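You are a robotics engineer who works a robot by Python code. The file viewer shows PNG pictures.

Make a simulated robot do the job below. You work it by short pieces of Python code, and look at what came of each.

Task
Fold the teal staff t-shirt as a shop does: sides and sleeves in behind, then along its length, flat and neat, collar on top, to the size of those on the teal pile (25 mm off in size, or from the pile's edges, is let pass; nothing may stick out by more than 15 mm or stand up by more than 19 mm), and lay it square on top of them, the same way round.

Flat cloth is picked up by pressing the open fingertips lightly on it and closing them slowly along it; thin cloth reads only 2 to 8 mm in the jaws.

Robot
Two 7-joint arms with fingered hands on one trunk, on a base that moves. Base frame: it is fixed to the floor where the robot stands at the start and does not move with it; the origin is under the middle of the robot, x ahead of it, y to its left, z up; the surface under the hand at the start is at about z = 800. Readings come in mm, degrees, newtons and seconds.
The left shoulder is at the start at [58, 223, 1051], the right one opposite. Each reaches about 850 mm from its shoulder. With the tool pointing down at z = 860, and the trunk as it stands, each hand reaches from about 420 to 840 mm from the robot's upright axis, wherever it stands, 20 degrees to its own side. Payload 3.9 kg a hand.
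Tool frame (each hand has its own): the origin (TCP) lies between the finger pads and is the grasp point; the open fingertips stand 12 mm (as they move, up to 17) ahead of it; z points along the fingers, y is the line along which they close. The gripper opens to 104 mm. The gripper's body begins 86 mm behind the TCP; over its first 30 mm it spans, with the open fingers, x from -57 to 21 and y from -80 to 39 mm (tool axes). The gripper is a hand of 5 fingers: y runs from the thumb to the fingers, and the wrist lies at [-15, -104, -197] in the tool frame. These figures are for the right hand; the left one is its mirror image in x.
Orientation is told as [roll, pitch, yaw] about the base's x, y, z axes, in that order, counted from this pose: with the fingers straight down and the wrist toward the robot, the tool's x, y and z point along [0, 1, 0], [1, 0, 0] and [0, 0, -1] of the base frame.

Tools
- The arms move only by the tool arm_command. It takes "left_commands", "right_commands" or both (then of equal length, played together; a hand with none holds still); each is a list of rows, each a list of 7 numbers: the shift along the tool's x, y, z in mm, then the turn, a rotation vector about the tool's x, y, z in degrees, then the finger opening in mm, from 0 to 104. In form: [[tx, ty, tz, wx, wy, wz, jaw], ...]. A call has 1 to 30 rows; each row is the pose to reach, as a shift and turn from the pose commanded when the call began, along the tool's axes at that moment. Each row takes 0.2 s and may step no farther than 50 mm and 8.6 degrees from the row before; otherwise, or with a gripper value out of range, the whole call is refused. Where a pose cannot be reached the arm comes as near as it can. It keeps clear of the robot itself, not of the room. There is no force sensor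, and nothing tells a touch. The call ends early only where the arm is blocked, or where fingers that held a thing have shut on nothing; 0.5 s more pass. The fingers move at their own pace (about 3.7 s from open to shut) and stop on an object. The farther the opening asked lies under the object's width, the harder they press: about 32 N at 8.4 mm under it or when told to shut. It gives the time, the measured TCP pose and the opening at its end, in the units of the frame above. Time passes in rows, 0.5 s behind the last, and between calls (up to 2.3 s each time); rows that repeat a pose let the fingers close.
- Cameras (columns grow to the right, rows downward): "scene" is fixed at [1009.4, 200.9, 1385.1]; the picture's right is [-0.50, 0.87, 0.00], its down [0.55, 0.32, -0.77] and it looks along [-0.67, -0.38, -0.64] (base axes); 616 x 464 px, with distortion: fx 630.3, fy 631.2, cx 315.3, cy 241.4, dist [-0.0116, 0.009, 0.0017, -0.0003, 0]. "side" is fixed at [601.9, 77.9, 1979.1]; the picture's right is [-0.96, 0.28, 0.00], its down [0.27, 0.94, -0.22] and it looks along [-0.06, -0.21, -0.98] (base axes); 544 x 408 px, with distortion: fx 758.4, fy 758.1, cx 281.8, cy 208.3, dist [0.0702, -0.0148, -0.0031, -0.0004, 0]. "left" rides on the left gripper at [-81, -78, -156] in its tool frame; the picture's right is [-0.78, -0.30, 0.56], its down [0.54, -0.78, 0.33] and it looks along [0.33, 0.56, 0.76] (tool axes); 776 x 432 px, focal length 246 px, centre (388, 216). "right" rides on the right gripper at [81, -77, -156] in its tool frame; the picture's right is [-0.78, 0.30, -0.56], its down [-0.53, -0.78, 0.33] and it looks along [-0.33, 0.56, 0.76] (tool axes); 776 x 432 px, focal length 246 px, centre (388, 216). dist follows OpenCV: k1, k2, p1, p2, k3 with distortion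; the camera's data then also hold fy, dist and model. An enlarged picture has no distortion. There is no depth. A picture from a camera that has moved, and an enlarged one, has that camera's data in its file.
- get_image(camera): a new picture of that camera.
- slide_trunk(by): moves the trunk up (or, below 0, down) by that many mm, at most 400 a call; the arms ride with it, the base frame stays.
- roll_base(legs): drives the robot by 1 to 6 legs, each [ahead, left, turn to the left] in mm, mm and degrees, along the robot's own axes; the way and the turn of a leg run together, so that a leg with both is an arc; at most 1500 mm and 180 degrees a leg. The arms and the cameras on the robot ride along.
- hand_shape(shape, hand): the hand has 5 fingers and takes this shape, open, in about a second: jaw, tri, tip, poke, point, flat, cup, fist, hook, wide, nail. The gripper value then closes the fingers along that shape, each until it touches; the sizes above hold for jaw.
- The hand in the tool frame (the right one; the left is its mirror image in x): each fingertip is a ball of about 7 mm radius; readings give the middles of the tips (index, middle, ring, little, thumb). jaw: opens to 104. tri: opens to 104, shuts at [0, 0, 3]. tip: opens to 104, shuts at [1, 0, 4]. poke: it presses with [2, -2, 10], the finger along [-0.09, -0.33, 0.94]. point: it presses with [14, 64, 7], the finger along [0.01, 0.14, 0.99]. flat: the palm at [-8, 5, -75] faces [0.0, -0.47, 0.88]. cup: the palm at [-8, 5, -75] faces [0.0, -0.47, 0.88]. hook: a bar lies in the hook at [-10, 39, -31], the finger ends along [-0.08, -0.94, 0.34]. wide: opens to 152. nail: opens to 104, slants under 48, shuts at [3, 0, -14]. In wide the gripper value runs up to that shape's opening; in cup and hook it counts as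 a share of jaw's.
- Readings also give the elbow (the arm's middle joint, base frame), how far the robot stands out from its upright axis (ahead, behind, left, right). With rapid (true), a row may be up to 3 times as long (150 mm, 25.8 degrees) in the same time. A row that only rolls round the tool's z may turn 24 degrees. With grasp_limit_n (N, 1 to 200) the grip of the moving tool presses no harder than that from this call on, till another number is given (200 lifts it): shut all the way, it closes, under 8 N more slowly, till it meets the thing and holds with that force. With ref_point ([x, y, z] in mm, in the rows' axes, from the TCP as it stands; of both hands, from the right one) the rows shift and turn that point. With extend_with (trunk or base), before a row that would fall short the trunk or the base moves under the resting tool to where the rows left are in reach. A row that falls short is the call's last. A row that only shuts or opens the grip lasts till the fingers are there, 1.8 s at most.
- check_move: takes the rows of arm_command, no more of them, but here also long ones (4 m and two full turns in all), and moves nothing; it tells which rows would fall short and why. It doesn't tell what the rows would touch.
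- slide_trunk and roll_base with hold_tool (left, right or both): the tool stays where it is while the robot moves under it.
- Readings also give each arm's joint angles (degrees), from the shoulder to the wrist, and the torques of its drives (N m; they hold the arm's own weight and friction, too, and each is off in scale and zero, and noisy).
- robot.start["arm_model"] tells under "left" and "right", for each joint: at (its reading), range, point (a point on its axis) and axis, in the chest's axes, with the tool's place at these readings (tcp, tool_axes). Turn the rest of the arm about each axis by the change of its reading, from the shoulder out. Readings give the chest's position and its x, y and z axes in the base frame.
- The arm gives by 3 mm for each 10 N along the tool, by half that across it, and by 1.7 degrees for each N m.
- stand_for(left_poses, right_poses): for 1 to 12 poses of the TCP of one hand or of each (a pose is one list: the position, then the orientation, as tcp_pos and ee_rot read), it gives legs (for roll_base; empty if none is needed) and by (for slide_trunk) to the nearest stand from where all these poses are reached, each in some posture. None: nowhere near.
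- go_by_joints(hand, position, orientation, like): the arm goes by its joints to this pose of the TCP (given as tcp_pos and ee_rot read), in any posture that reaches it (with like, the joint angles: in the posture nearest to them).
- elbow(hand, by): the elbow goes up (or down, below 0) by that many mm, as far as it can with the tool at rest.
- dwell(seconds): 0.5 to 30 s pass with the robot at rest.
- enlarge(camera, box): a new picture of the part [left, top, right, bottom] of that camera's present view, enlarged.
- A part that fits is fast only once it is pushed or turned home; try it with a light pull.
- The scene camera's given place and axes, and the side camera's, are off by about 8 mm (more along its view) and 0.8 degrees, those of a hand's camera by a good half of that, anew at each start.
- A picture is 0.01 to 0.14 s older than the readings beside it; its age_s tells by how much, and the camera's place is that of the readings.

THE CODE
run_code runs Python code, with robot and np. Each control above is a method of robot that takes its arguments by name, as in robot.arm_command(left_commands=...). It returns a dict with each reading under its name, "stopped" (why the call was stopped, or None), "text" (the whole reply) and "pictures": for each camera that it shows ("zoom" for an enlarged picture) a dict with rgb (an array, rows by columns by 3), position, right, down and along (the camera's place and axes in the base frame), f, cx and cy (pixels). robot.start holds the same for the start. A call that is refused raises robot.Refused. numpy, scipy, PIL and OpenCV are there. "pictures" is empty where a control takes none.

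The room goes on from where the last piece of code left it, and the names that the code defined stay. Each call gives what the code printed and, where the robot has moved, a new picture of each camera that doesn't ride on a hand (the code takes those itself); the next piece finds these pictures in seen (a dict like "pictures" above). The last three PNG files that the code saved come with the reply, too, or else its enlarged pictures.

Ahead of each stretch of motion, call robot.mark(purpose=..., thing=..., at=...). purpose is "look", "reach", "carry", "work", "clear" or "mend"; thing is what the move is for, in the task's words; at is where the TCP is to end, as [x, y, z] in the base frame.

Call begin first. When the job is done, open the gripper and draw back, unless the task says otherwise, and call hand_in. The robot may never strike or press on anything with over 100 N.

Request:
begin()

```text
The code runs in /workdir/runs/start0.
time: 0.0
left_tcp_pos: [523.2, 132.3, 1056.9]
left_ee_rot: [0.0, 0.1, 0.1]
left_gripper_width: 103.7
left_shape: jaw
left_fingertips: [[-6.0, 58.4, 2.8], [11.5, 58.8, 4.2], [28.5, 59.7, -0.4], [42.1, 57.7, -19.5], [-0.2, -58.6, 1.9]]
left_joint angles: [116.6, 37.5, -73.5, 103.9, 75.5, -97.5, 63.3]
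left_joint torques: [12.36, -1.13, 9.16, -1.97, -0.41, 0.39, 0.08]
left_elbow: [316.0, 407.0, 1136.0]
right_tcp_pos: [450.5, -227.0, 1064.7]
right_ee_rot: [0.1, 0.2, -0.1]
right_gripper_width: 103.7
right_shape: jaw
right_fingertips: [[5.8, 57.6, 2.8], [-11.6, 58.5, 5.1], [-27.5, 59.1, 0.2], [-43.3, 57.1, -19.2], [-0.3, -58.8, 1.6]]
right_joint angles: [121.8, 57.5, -72.6, 118.4, -94.6, 98.1, -120.5]
right_joint torques: [11.93, -3.58, 5.36, -1.65, -0.62, -0.51, 0.25]
right_elbow: [233.0, -489.0, 1129.0]
trunk travel left (down, up): [-175.0, 216.0]
robot x, y, heading: [0.9, -0.6, -0.1]
stands out: [600.0, 420.0, 480.0, 560.0]
chest position: [20.0, -0.4, 1057.1]
chest axes: [[0.9858, 0.0001, -0.1678], [0.0, 1.0, 0.0004], [0.1678, -0.0004, 0.9858]]
at 0 s; pictures: scene, side
```

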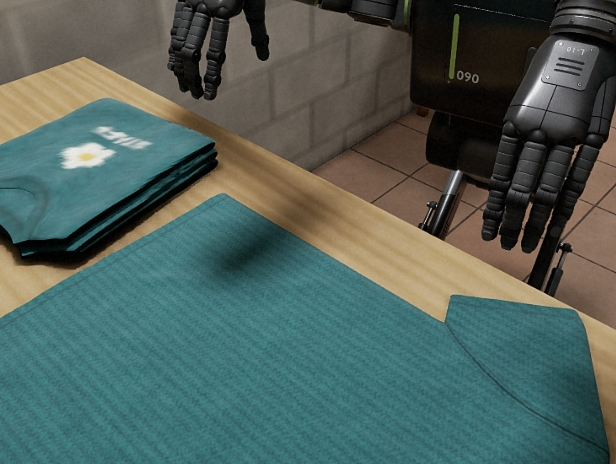

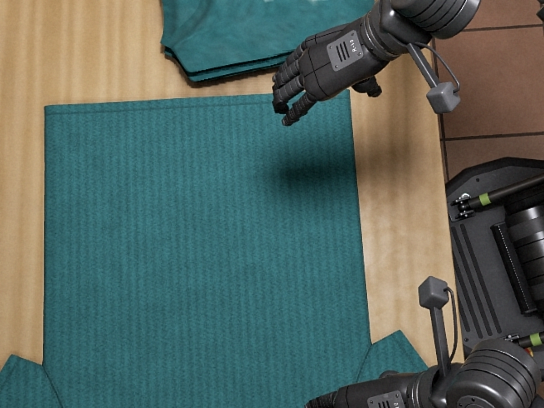

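```python
import numpy as np, cv2
from PIL import Image
print(robot.start.keys())
print(robot.start['arm_model'])
for c in ['left','right']:
    r=robot.get_image(camera=c)
    p=r['pictures'][c]
    print({k:v for k,v in p.items() if k!='rgb'})
    Image.fromarray(p['rgb']).resize((1552,864),Image.LANCZOS).save(f'{c}.png')
for c in ['scene','side']:
    print({k:v for k,v in robot.start['pictures'][c].items() if k!='rgb'})
```

```text
dict_keys(['stopped', 'text', 'time', 'left_tcp_pos', 'left_ee_rot', 'left_gripper_width', 'left_shape', 'left_fingertips', 'left_joint angles', 'left_joint torques', 'left_elbow', 'right_tcp_pos', 'right_ee_rot', 'right_gripper_width', 'right_shape', 'right_fingertips', 'right_joint angles', 'right_joint torques', 'right_elbow', 'trunk travel left (down, up)', 'robot x, y, heading', 'stands out', 'chest position', 'chest axes', 'pictures', 'arm_model'])
{'left': {'at': [116.55, 37.47, -73.46, 103.93, 75.51, -97.55, 63.27], 'range': [[-66.0, 170.0], [-23.0, 147.0], [-147.0, 147.0], [2.0, 144.0], [-164.0, 164.0], [-115.0, 115.0], [-172.0, 172.0]], 'point': [[38.1, 153.9, 0.3], [38.1, 223.4, 0.3], [107.9, 283.2, 35.3], [278.4, 407.5, 127.2], [314.5, 330.0, 176.8], [357.9, 148.1, 262.2], [398.0, 148.1, 224.4]], 'axis': [[-0.0001, -1.0, 0.0004], [-0.4485, 0.0003, 0.8938], [-0.7094, -0.6084, -0.3558], [0.5847, -0.2262, -0.7791], [-0.2111, 0.8848, -0.4153], [-0.6121, -0.451, -0.6496], [-0.7277, -0.0002, 0.6859]], 'slides': [False, False, False, False, False, False, False], 'tcp': [494.1, 133.1, 85.3], 'tool_axes': [[-0.001, 1.0, -0.0009], [0.9857, 0.0012, 0.1684], [0.1684, -0.0007, -0.9857]]}, 'right': {'at': [121.78, 57.53, -72.62, 118.4, -94.6, 98.06, -120.51], 'range': [[-66.0, 170.0], [-23.0, 147.0], [-147.0, 147.0], [2.0, 144.0], [-164.0,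 164.0], [-115.0, 115.0], [-172.0, 172.0]], 'point': [[38.1, -153.2, 0.4], [38.1, -222.7, 0.5], [82.9, -305.6, 28.4], [198.0, -488.8, 107.0], [234.8, -416.3, 163.2], [285.3, -241.1, 258.2], [325.3, -241.1, 220.3]], 'axis': [[-0.0001, -1.0, 0.0004], [0.5281, -0.0003, -0.8492], [0.4558, -0.8436, 0.2838], [-0.718, -0.1601, 0.6774], [0.2459, 0.8521, 0.462], [-0.5914, 0.5095, -0.625], [0.7259, -0.0011, -0.6878]], 'slides': [False, False, False, False, False, False, False], 'tcp': [421.1, -226.3, 81.0], 'tool_axes': [[0.0023, 1.0, 0.0008], [0.9862, -0.0024, 0.1658], [0.1658, 0.0004, -0.9862]]}}
{'position': array([ 446.3,   51.7, 1213.6]), 'right': array([-0.2961, -0.776 , -0.557 ]), 'down': array([-0.7769,  0.5349, -0.3322]), 'along': array([ 0.5557,  0.3343, -0.7612]), 'f': 246.3, 'cx': 388.0, 'cy': 216.0, 'age_s': 0.031}
{'position': array([ 373.7, -145.7, 1220.9]), 'right': array([ 0.2946, -0.778 ,  0.555 ]), 'down': array([-0.7797, -0.5315, -0.3311]), 'along': array([ 0.5524, -0.3352, -0.7632]), 'f': 246.3, 'cx': 388.0, 'cy': 216.0, 'age_s': 0.038}
{'position': array([1009.4,  200.9, 1385.1]), 'right': array([-0.4954,  0.8687,  0.    ]), 'down': array([ 0.5526,  0.3151, -0.7716]), 'along': array([-0.6703, -0.3823, -0.6361]), 'f': 630.3, 'cx': 315.3, 'cy': 241.4, 'fy': 631.2, 'dist': array([-0.0116,  0.009 ,  0.0017, -0.0003,  0.    ]), 'model': 'radial', 'age_s': 0.118}
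{'position': array([ 601.9,   77.9, 1979.1]), 'right': array([-0.9614,  0.2751,  0.    ]), 'down': array([ 0.2687,  0.9388, -0.2155]), 'along': array([-0.0593, -0.2072, -0.9765]), 'f': 758.4, 'cx': 281.8, 'cy': 208.3, 'fy': 758.1, 'dist': array([ 0.0702, -0.0148, -0.0031, -0.0004,  0.    ]), 'model': 'radial', 'age_s': 0.061}
at 0 s; pictures: left.png, right.png
```

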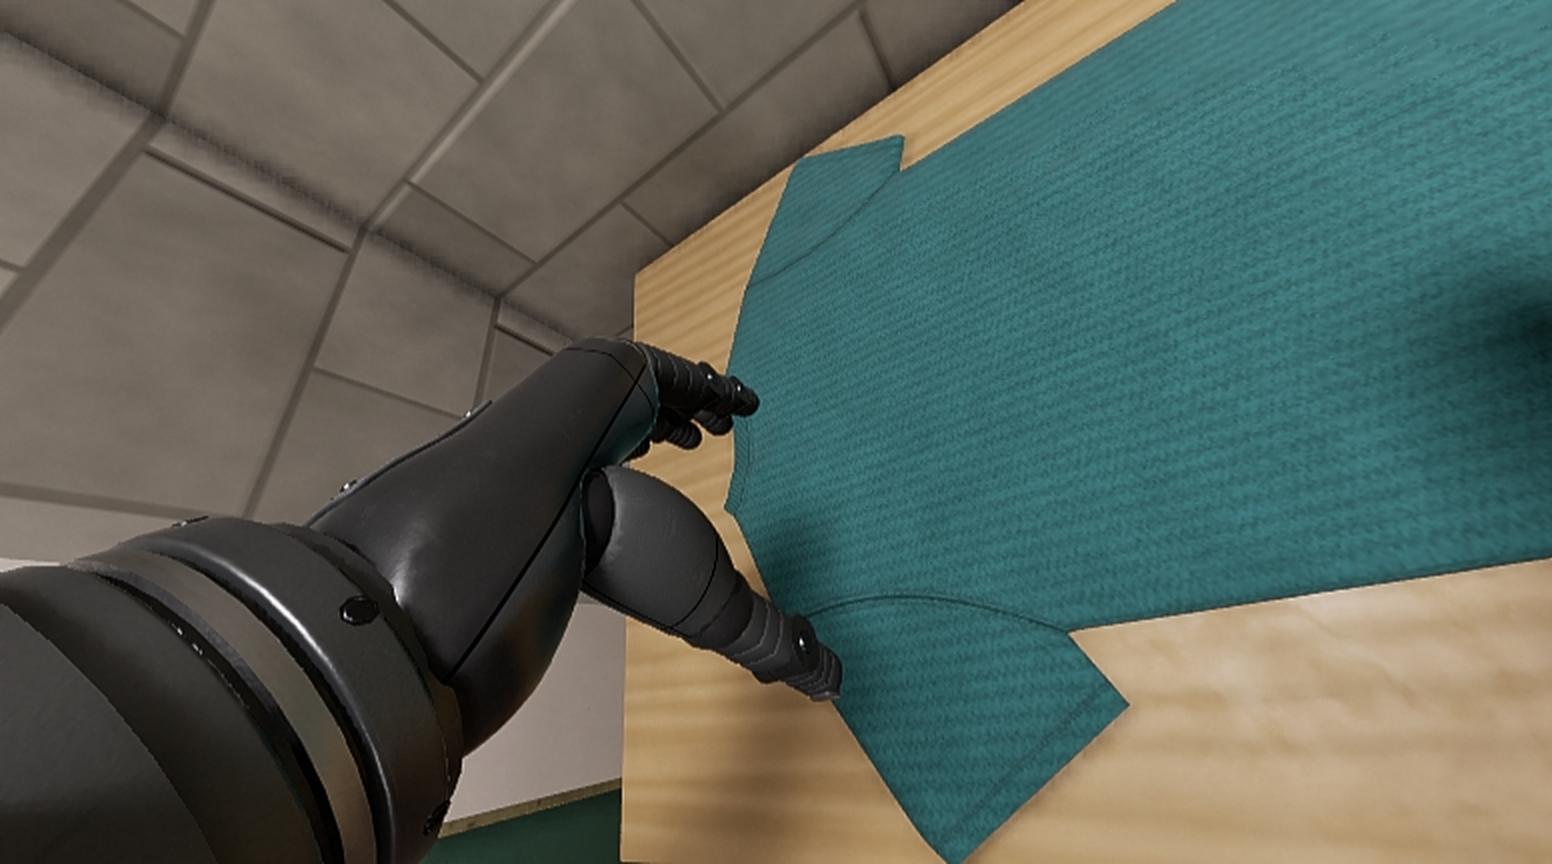

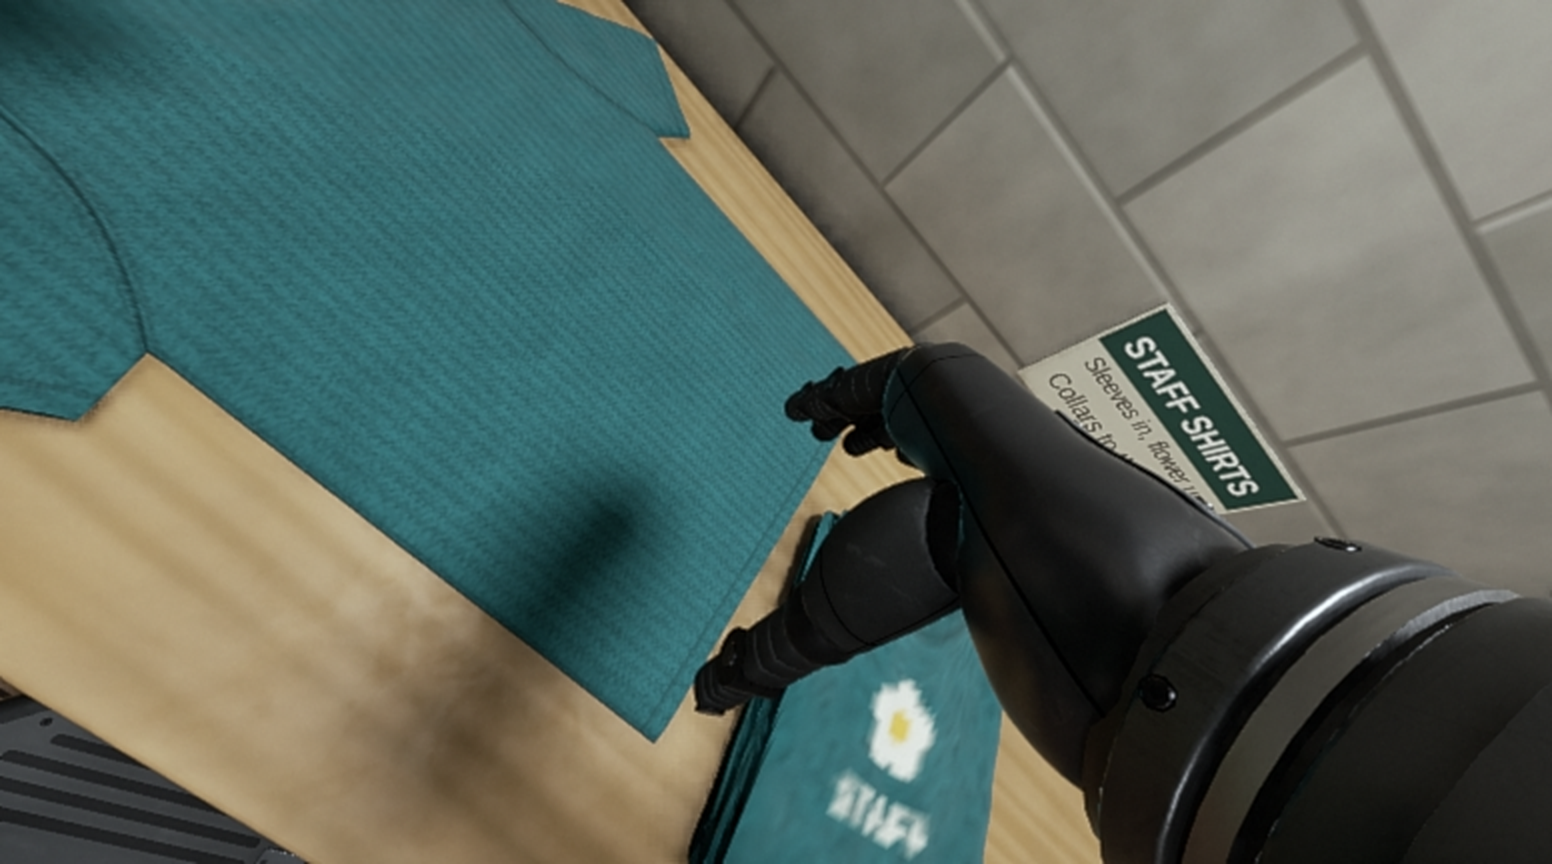

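```python
from scipy.spatial.transform import Rotation as Rot
def proj(p,P):
    P=np.asarray(P,float)
    d=P-p['position']
    X=d@p['right'];Y=d@p['down'];Z=d@p['along']
    Z=np.where(Z<1,np.nan,Z)
    x=X/Z;y=Y/Z
    if 'dist' in p and p['dist'] is not None:
        k1,k2,p1,p2,k3=p['dist']
        r2=x*x+y*y
        rad=1+k1*r2+k2*r2*r2+k3*r2**3
        xd=x*rad+2*p1*x*y+p2*(r2+2*x*x)
        yd=y*rad+p1*(r2+2*y*y)+2*p2*x*y
        xd=np.where(r2>1.0,np.nan,xd)
        x,y=xd,yd
    return np.stack([p['f']*x+p['cx'],p.get('fy',p['f'])*y+p['cy']],-1)
def ray(p,u,v):
    x=(u-p['cx'])/p['f'];y=(v-p['cy'])/p.get('fy',p['f'])
    if 'dist' in p and p['dist'] is not None:
        pt=cv2.undistortPoints(np.array([[[x,y]]],float),np.eye(3),np.array(p['dist'],float))[0,0]
        x,y=pt
    d=p['along']+x*p['right']+y*p['down']
    return d/np.linalg.norm(d)
def hit(p,u,v,z=800):
    d=ray(p,u,v);t=(z-p['position'][2])/d[2]
    return p['position']+t*d
def ortho(p,z=800,xr=(200,1150),yr=(-750,650),s=1.0,grid=100):
    # up = +x, left = +y
    xs=np.arange(xr[1],xr[0],-1/s);ys=np.arange(yr[1],yr[0],-1/s)
    X,Y=np.meshgrid(xs,ys,indexing='ij')
    uv=proj(p,np.stack([X,Y,np.full_like(X,z)],-1))
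    uv=np.nan_to_num(uv,nan=-1000).astype(np.float32)
    im=cv2.remap(p['rgb'],uv[...,0],uv[...,1],cv2.INTER_CUBIC)
    im=np.ascontiguousarray(im)
    if grid:
        ov=im.copy()
        for x in range(int(np.ceil(xr[0]/grid))*grid,int(xr[1])+1,grid):
            r=int(round((xr[1]-x)*s));cv2.line(ov,(0,r),(im.shape[1],r),(255,255,255),1);cv2.putText(im,str(x),(2,r-2),0,0.45,(255,255,0),1);cv2.putText(ov,str(x),(2,r-2),0,0.45,(255,255,0),1)
        for y in range(int(np.ceil(yr[0]/grid))*grid,int(yr[1])+1,grid):
            c=int(round((yr[1]-y)*s));cv2.line(ov,(c,0),(c,im.shape[0]),(255,255,255),1);cv2.putText(im,str(y),(c+2,12),0,0.45,(255,255,0),1);cv2.putText(ov,str(y),(c+2,12),0,0.45,(255,255,0),1)
        im=cv2.addWeighted(im,0.7,ov,0.3,0)
    return im
def save(n,im): Image.fromarray(im).save(n)
def pic(c): return robot.get_image(camera=c)['pictures'][c]
P0={c:pic(c) for c in ['left','right','scene','side']}
save('o_side.png',ortho(P0['side']))
save('o_left.png',ortho(P0['left']))
save('o_right.png',ortho(P0['right']))
```

```text
at 0 s; pictures: o_side.png, o_left.png, o_right.png
```

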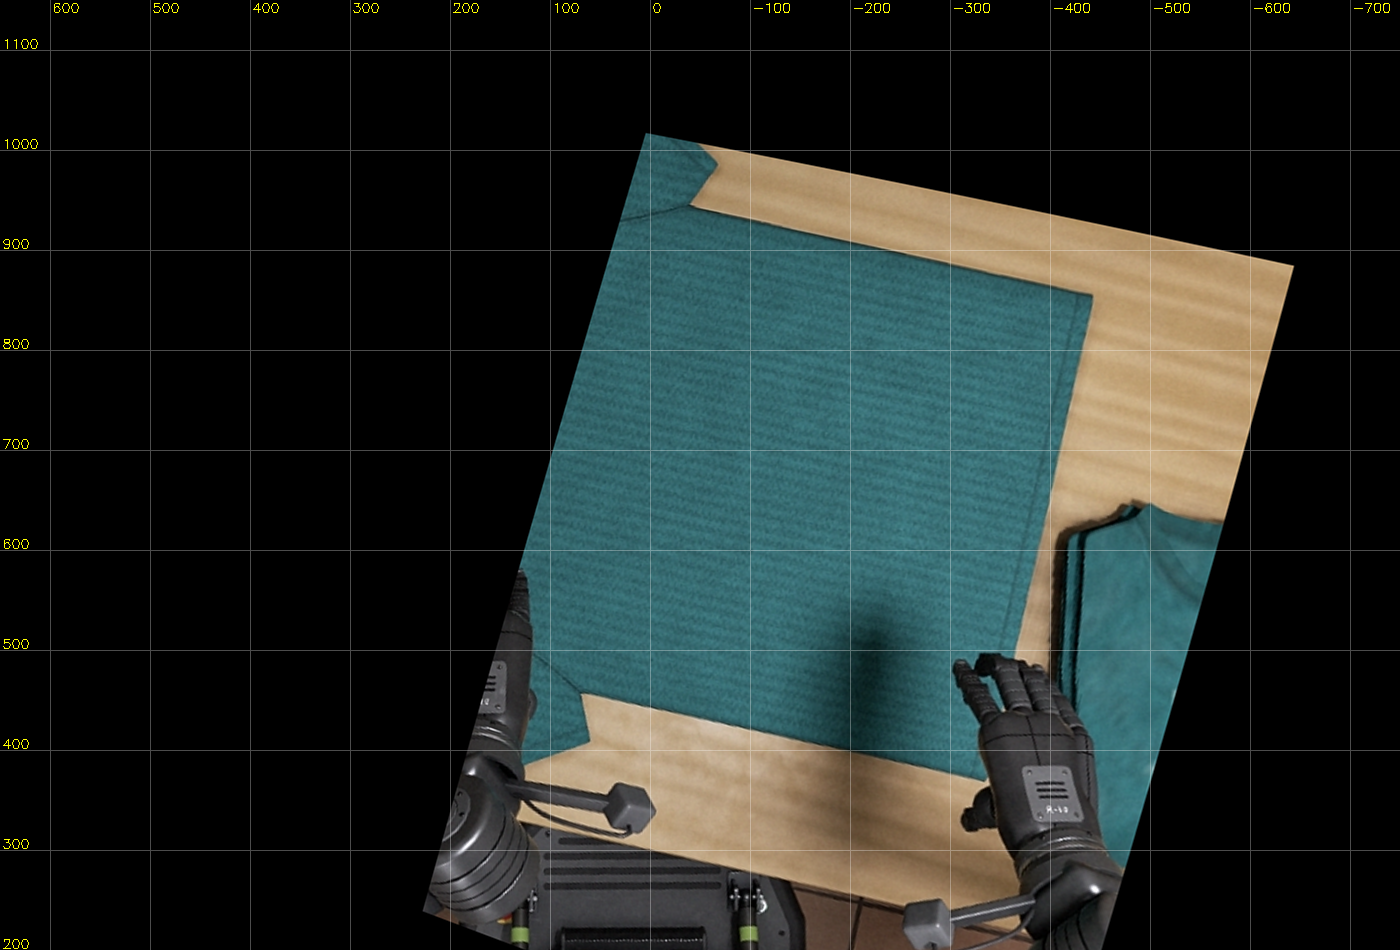

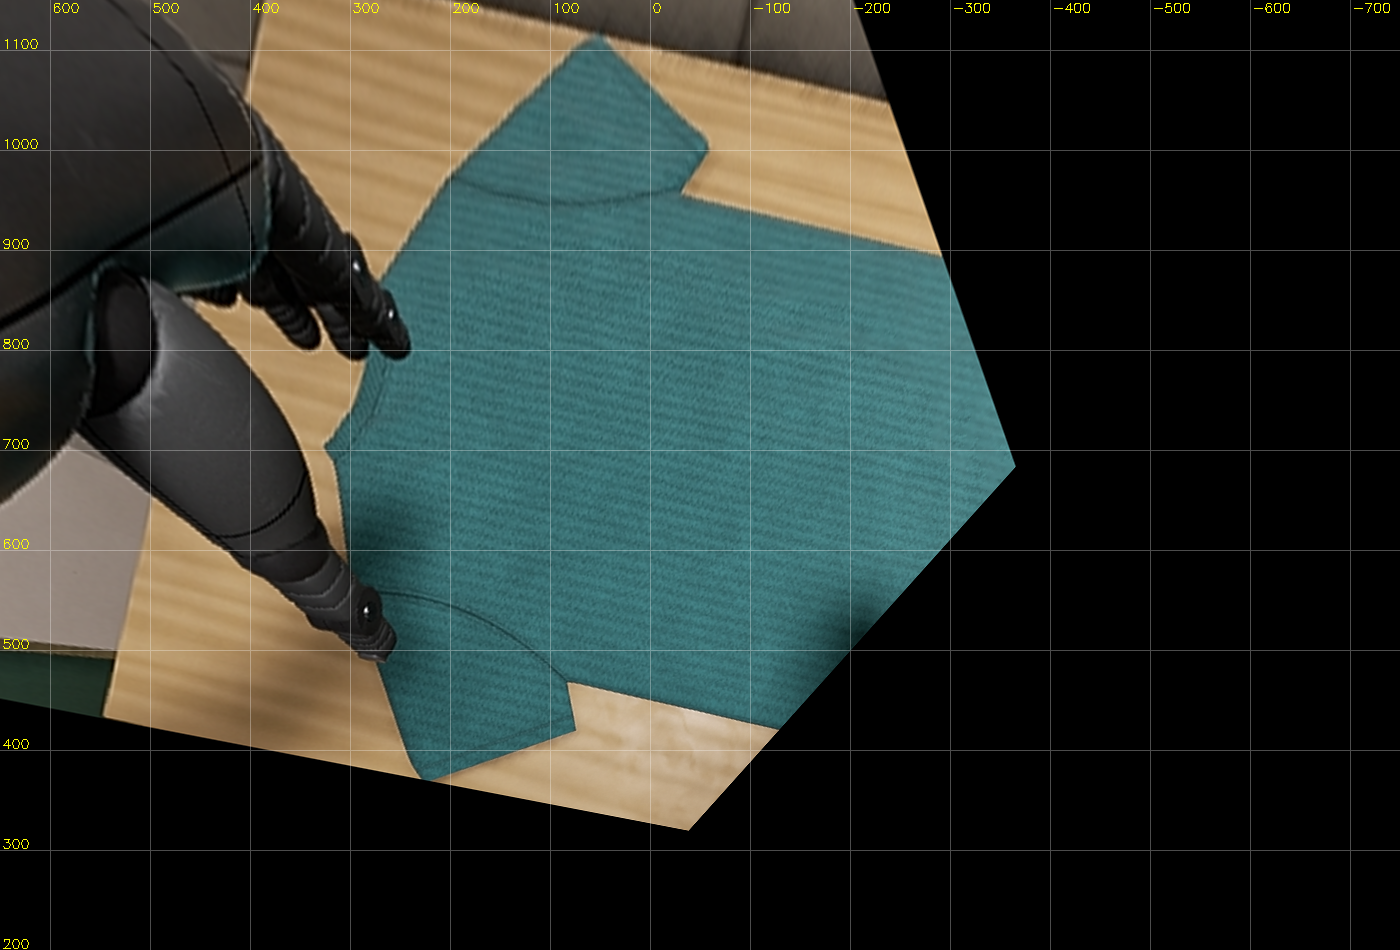

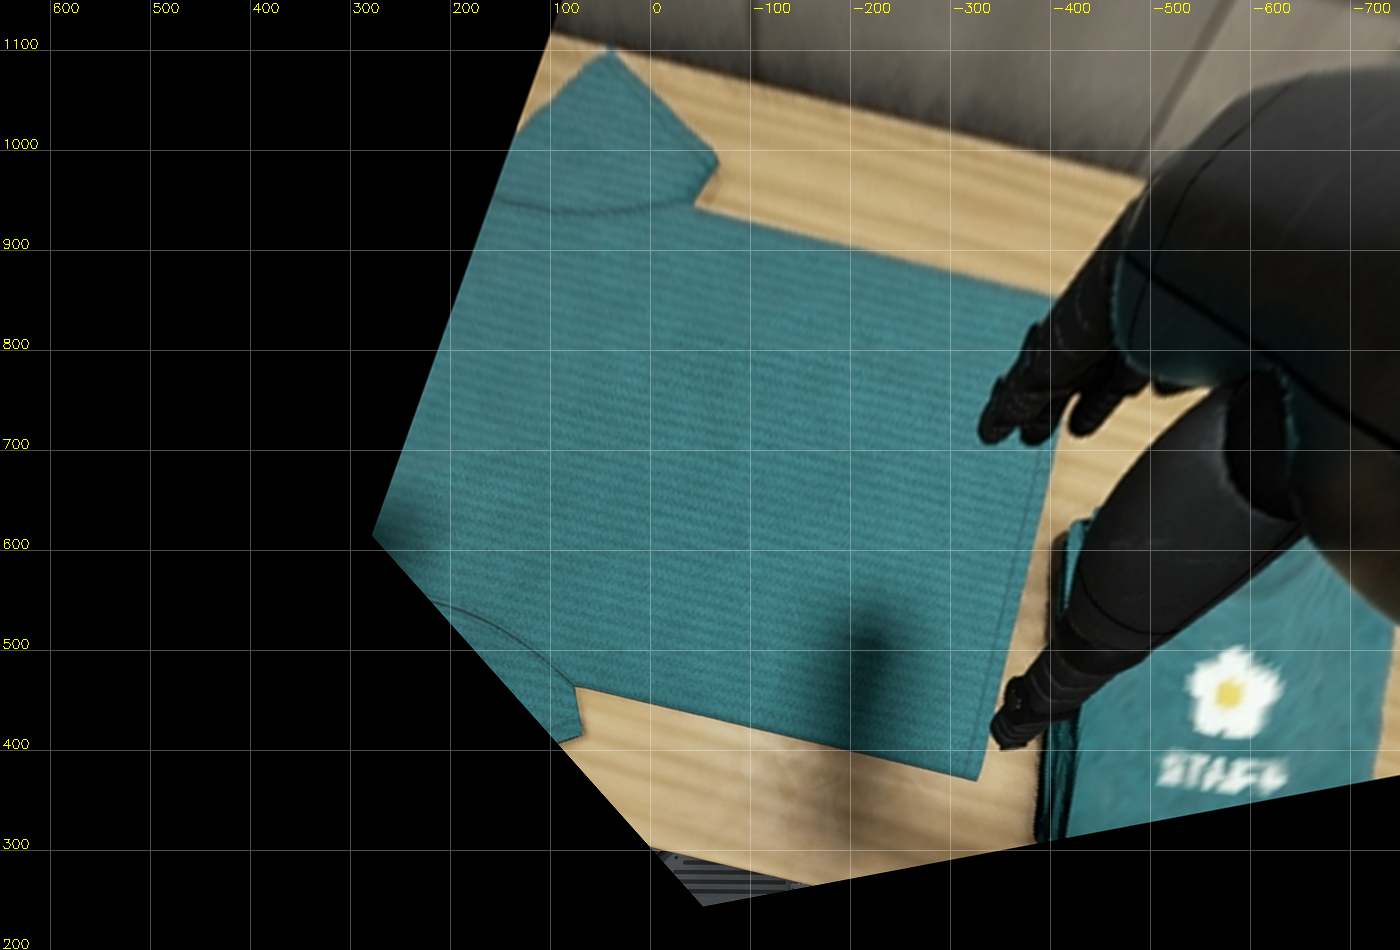

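```python
save('o_scene.png',ortho(P0['scene'],xr=(100,1000),yr=(-850,450)))
z=robot.enlarge(camera='scene',box=[0,60,280,290])
Z1=z['pictures']['zoom'];print({k:v for k,v in Z1.items() if k!='rgb'},Z1['rgb'].shape)
save('z1.png',Z1['rgb'])
z=robot.enlarge(camera='right',box=[490,130,680,280])
save('z2.png',z['pictures']['zoom']['rgb'])
```

```text
{'position': array([1009.4,  200.9, 1385.1]), 'right': array([-0.4954,  0.8687,  0.    ]), 'down': array([ 0.5526,  0.3151, -0.7716]), 'along': array([-0.6703, -0.3823, -0.6361]), 'f': 1262.3, 'cx': 649.3, 'cy': 364.7, 'age_s': 0.118} (462, 616, 3)
at 0 s; pictures: o_scene.png, z1.png, z2.png
```

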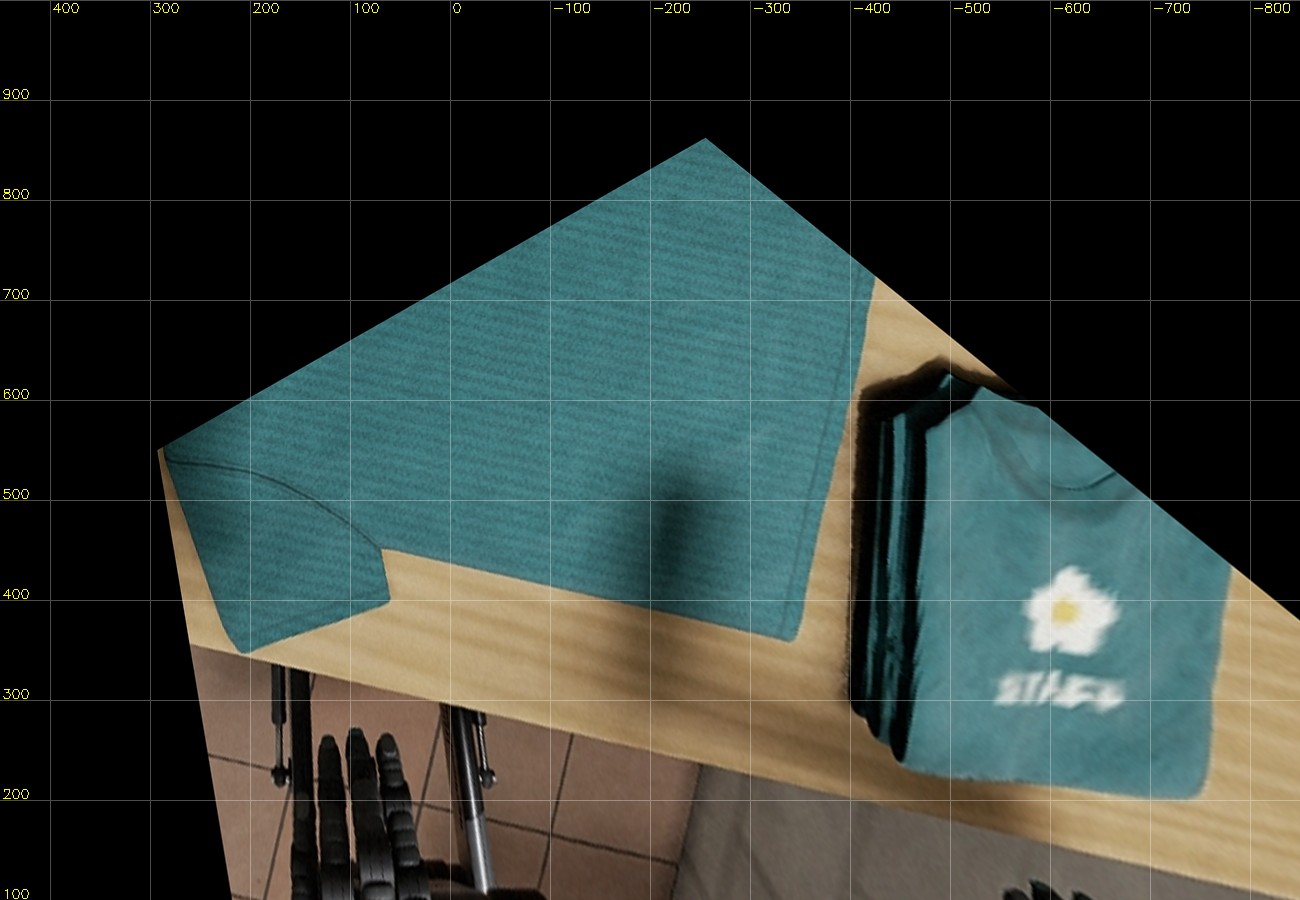

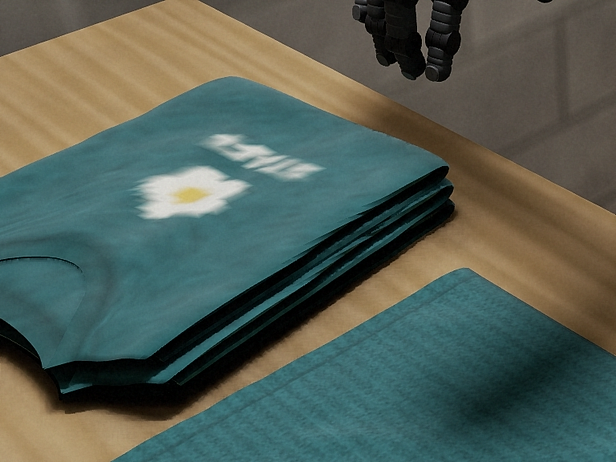

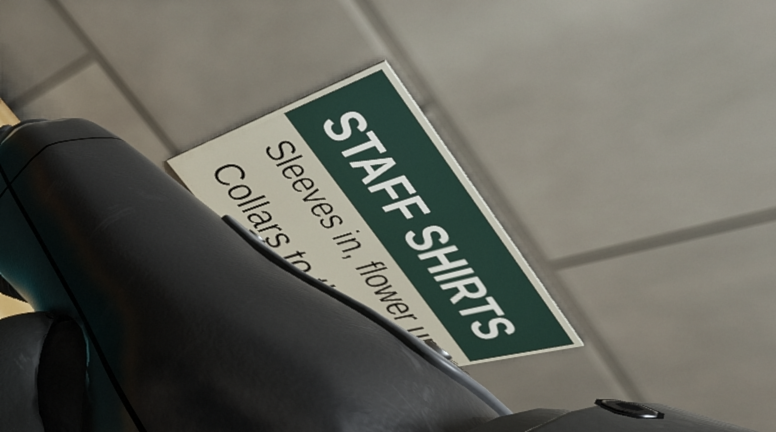

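```python
def zoom(c,u,v,w=None):
    H,W=P0[c]['rgb'].shape[:2]
    w=w or W/6; h=w*H/W
    l=min(max(u-w/2,0),W-w);t=min(max(v-h/2,0),H-h)
    return robot.enlarge(camera=c,box=[int(l),int(t),int(l+w),int(t+h)])['pictures']['zoom']
guess={'nhem':(368,-335),'narm':(460,72),'nsl':(410,65),'nsu':(360,215),'farm':(945,-40),'fsl':(988,-66),'fsu':(1103,42),'fhem':(855,-442),'ncol':(703,324),'nsh':(548,287),'fsh':(972,200)}
ZZ={}
for c in P0:
    tiles=[]
    for k,(x,y) in guess.items():
        uv=proj(P0[c],[x,y,801]);H,W=P0[c]['rgb'].shape[:2]
        if not(0<uv[0]<W and 0<uv[1]<H): continue
        z=zoom(c,*uv);ZZ[c,k]=z
        q=proj(z,[x,y,801])
        im=z['rgb']
        pad=cv2.copyMakeBorder(im,200,200,200,200,cv2.BORDER_CONSTANT)
        u0,v0=int(q[0])-100,int(q[1])-100
        t=pad[v0+200:v0+400,u0+200:u0+400].copy()
        t=cv2.resize(t,(400,400),interpolation=cv2.INTER_CUBIC)
        z['o']=(u0,v0)
        for g in range(0,400,50):
            cv2.line(t,(g,0),(g,6),(255,255,0));cv2.line(t,(0,g),(6,g),(255,255,0))
        cv2.putText(t,c+' '+k,(10,25),0,0.6,(255,255,255),1)
        tiles.append(t)
    while len(tiles)%4: tiles.append(np.zeros((400,400,3),np.uint8))
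    M=np.vstack([np.hstack(tiles[i:i+4]) for i in range(0,len(tiles),4)])
    globals()['M_'+c]=M
save('a.png',M_left);save('b.png',M_right);save('c.png',np.vstack([M_scene,M_side]))
print(list(ZZ))
```

```text
[('left', 'narm'), ('left', 'nsl'), ('left', 'farm'), ('left', 'fsl'), ('left', 'fsu'), ('left', 'ncol'), ('left', 'nsh'), ('left', 'fsh'), ('right', 'nhem'), ('right', 'narm'), ('right', 'nsl'), ('right', 'farm'), ('right', 'fsl'), ('right', 'fsu'), ('right', 'fhem'), ('scene', 'nhem'), ('scene', 'narm'), ('scene', 'nsl'), ('scene', 'nsu'), ('scene', 'nsh'), ('side', 'nhem'), ('side', 'narm'), ('side', 'nsl'), ('side', 'farm'), ('side', 'fsl'), ('side', 'fhem')]
at 0 s; pictures: a.png, b.png, c.png
```

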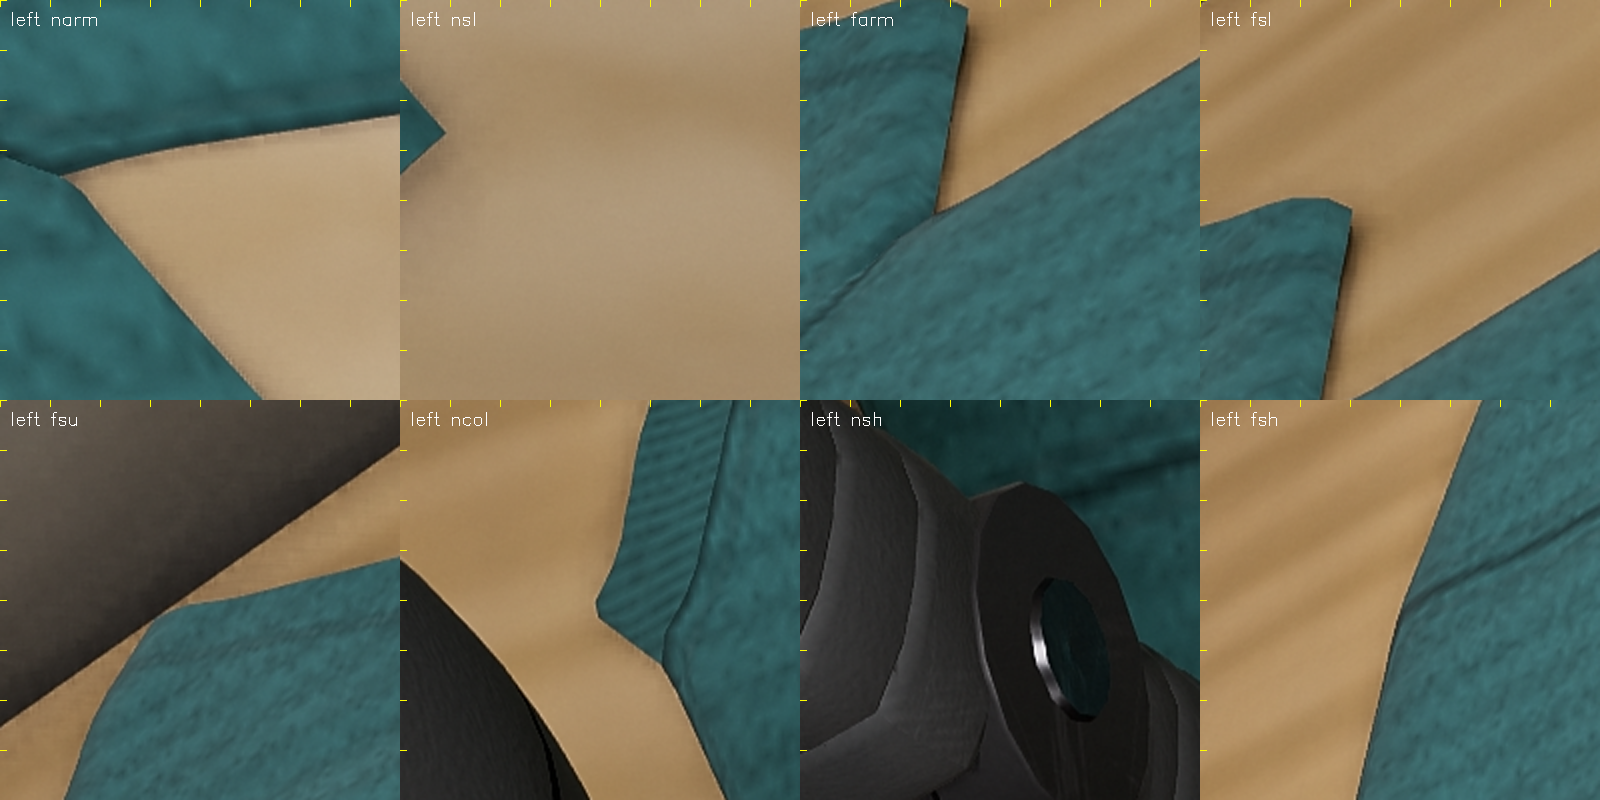

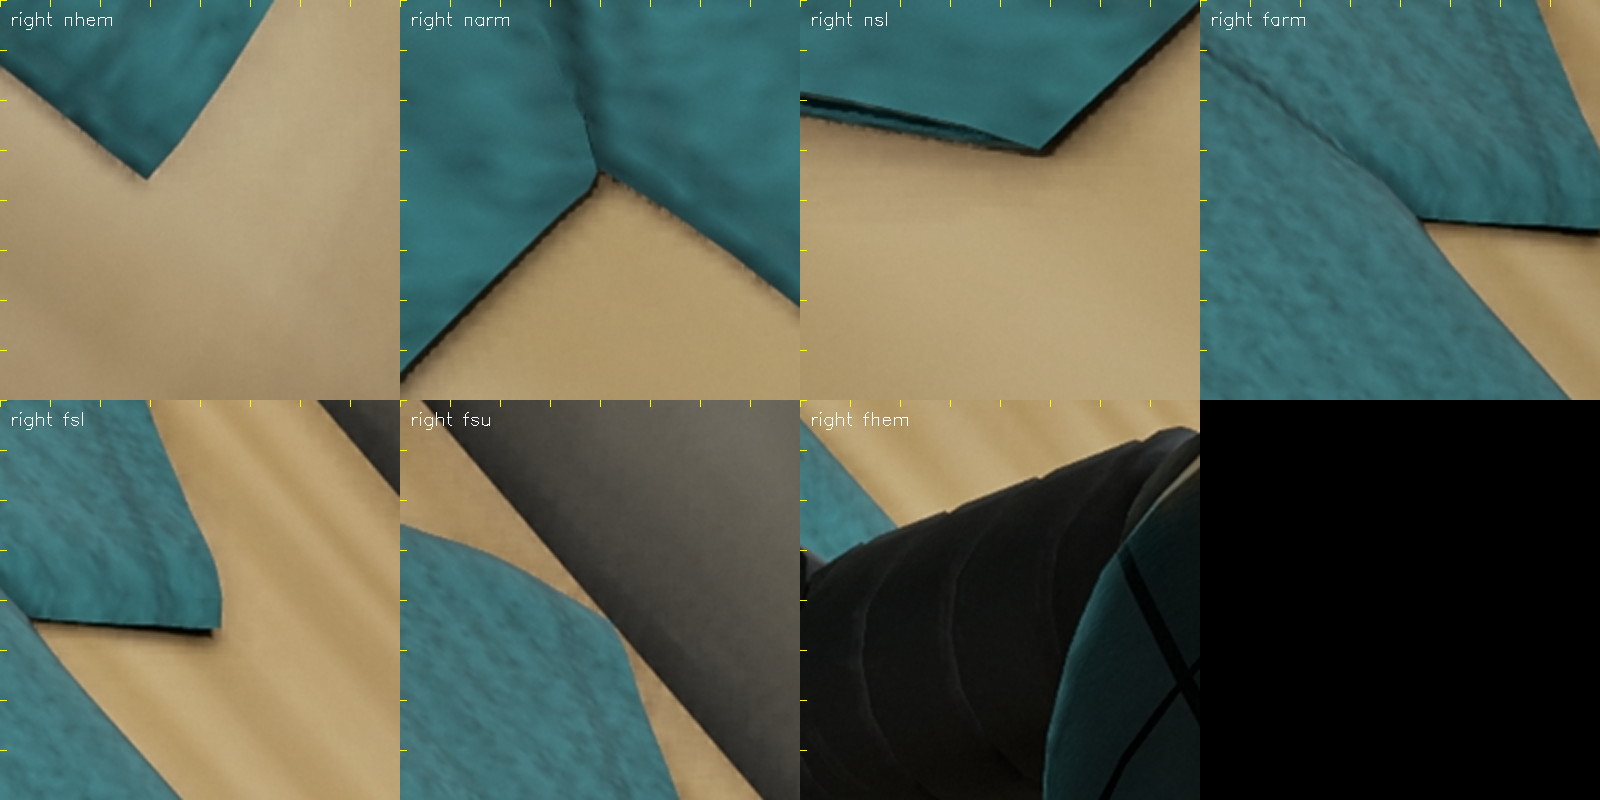

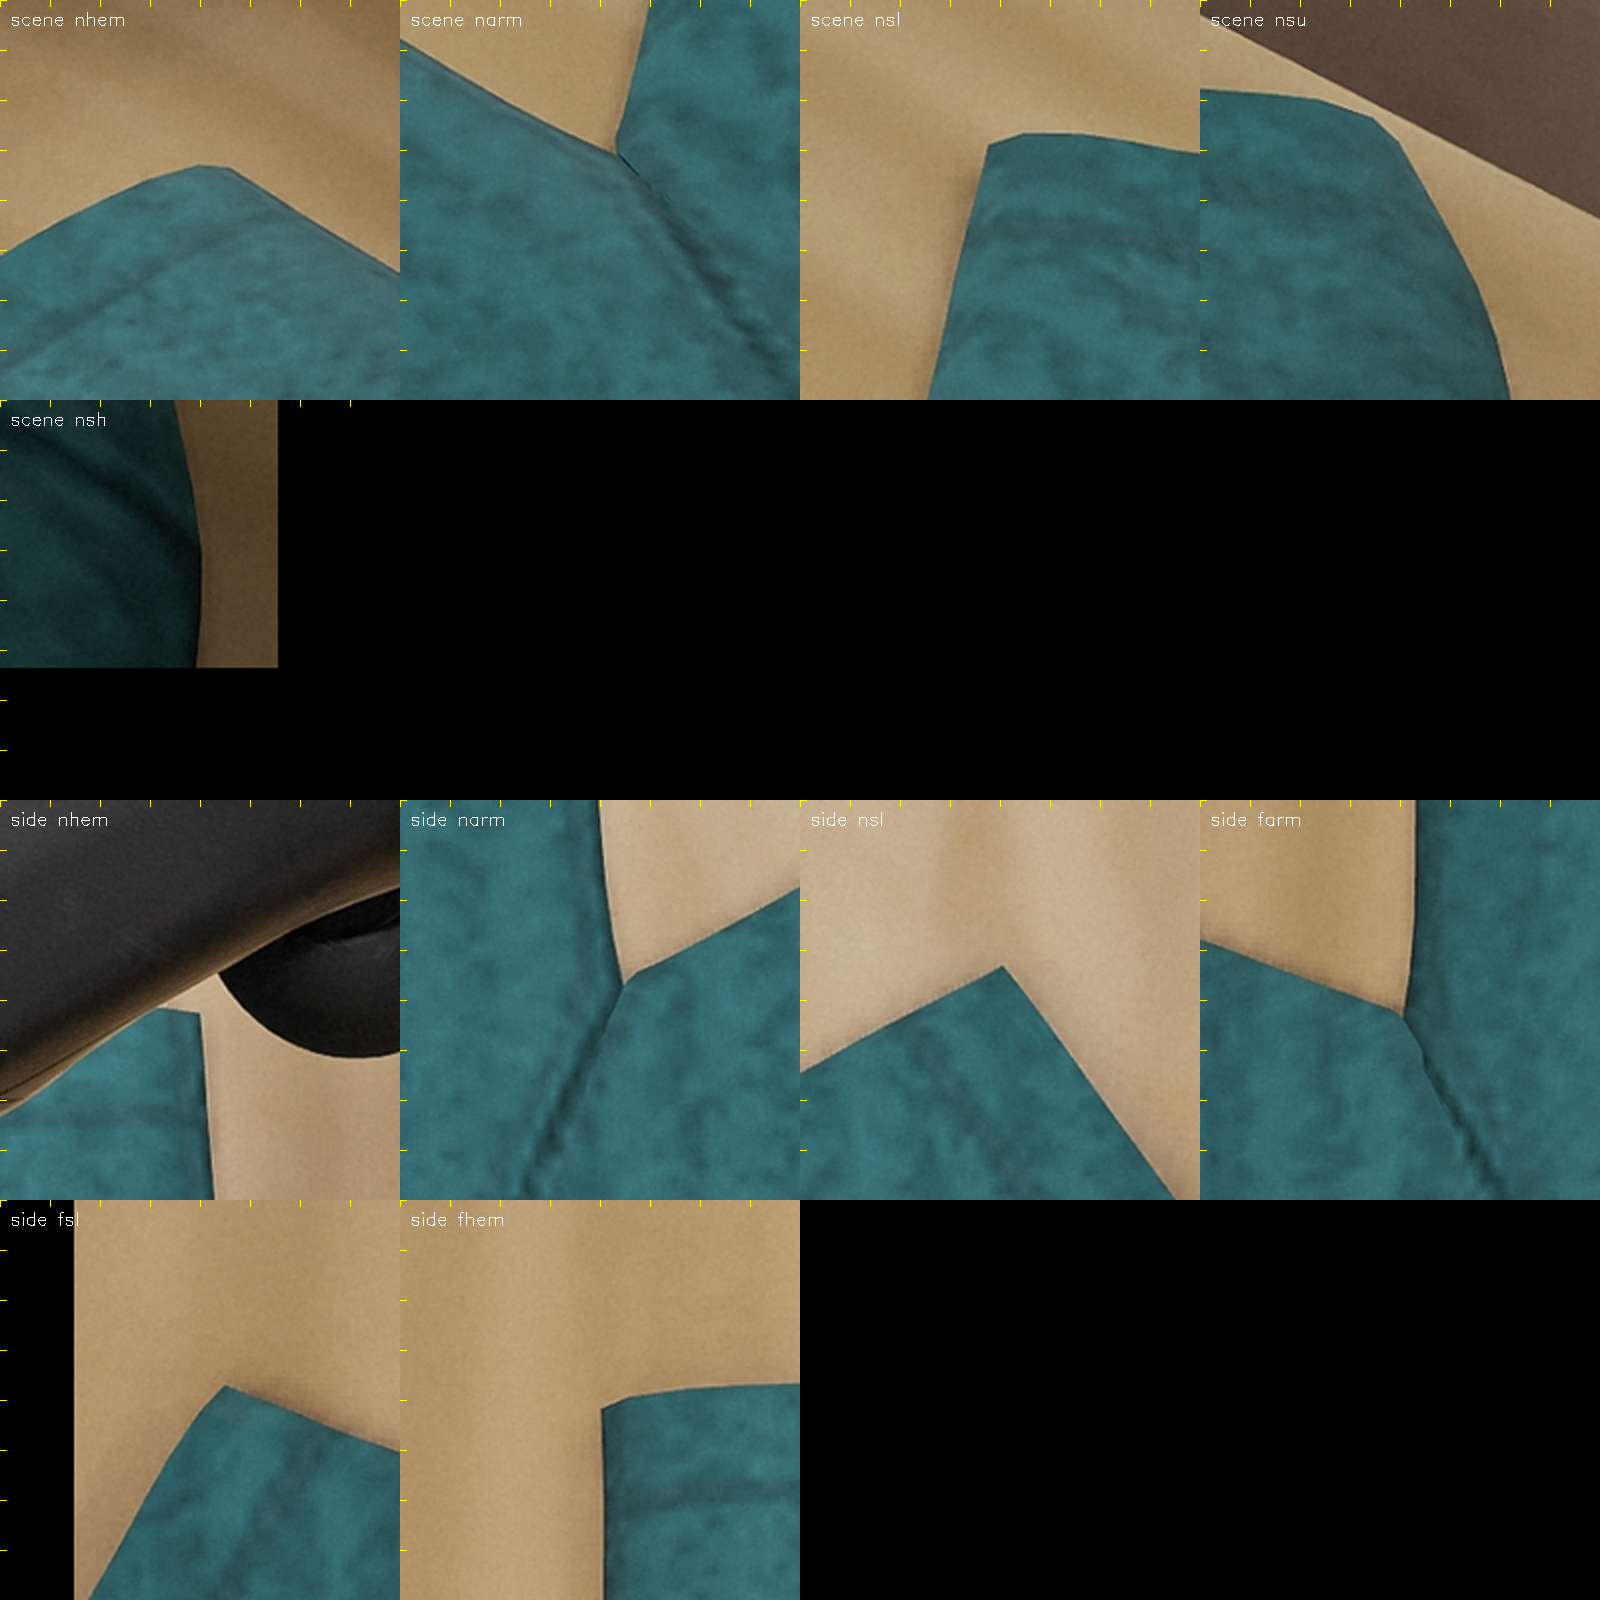

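```python
R0=np.array([[0,1,0],[1,0,0],[0,0,-1]],float).T
def Rof(rpy): return Rot.from_euler('xyz',rpy,degrees=True).as_matrix()@R0
S=robot.start
def tips(S,h): return np.array(S[h+'_tcp_pos'])+np.array(S[h+'_fingertips'])@Rof(S[h+'_ee_rot']).T
tl=[]
for c,h in [('scene','left'),('scene','right'),('side','right'),('left','left'),('right','right')]:
    T=tips(S,h)
    uv=proj(P0[c],T)
    cen=(uv.max(0)+uv.min(0))/2
    w={'scene':140,'side':140,'left':260,'right':260}[c]
    if c in('left','right'): w=330
    z=zoom(c,*cen,w=w);ZZ[c,'tips'+h]=z
    im=z['rgb'].copy()
    im=(255*(im/255.)**0.6).astype(np.uint8)
    q=proj(z,T)
    for i,(a,b) in enumerate(q):
        r=7*z['f']/((T[i]-z['position'])@z['along'])
        cv2.circle(im,(int(round(a)),int(round(b))),int(r),(255,0,0),1)
    print(c,h,q.round(1))
    t=np.zeros((464,776,3),np.uint8);t[:im.shape[0],:im.shape[1]]=im
    tl.append(t)
tl.append(tl[0]*0)
save('a.png',np.vstack([np.hstack(tl[i:i+2]) for i in (0,2,4)]))
```

```text
scene left [[164.6 352.8]
 [253.3 388.7]
 [347.8 401.3]
 [450.3 337.6]
 [355.7  63.4]]
scene right [[274.6 319.5]
 [219.3 313.8]
 [166.6 283.4]
 [112.8 196.9]
 [507.  145.6]]
side right [[124.3 286.6]
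 [107.1 241.1]
 [ 92.  192.2]
 [ 84.2 124.5]
 [460.  175.7]]
left left [[404.1  52.8]
 [372.2  77.9]
 [332.8  95.2]
 [273.9 102.2]
 [503.3 383. ]]
right right [[369.6  51.9]
 [400.3  76.6]
 [438.   92.7]
 [501.7 102.4]
 [274.3 382.6]]
at 0 s; pictures: a.png
```

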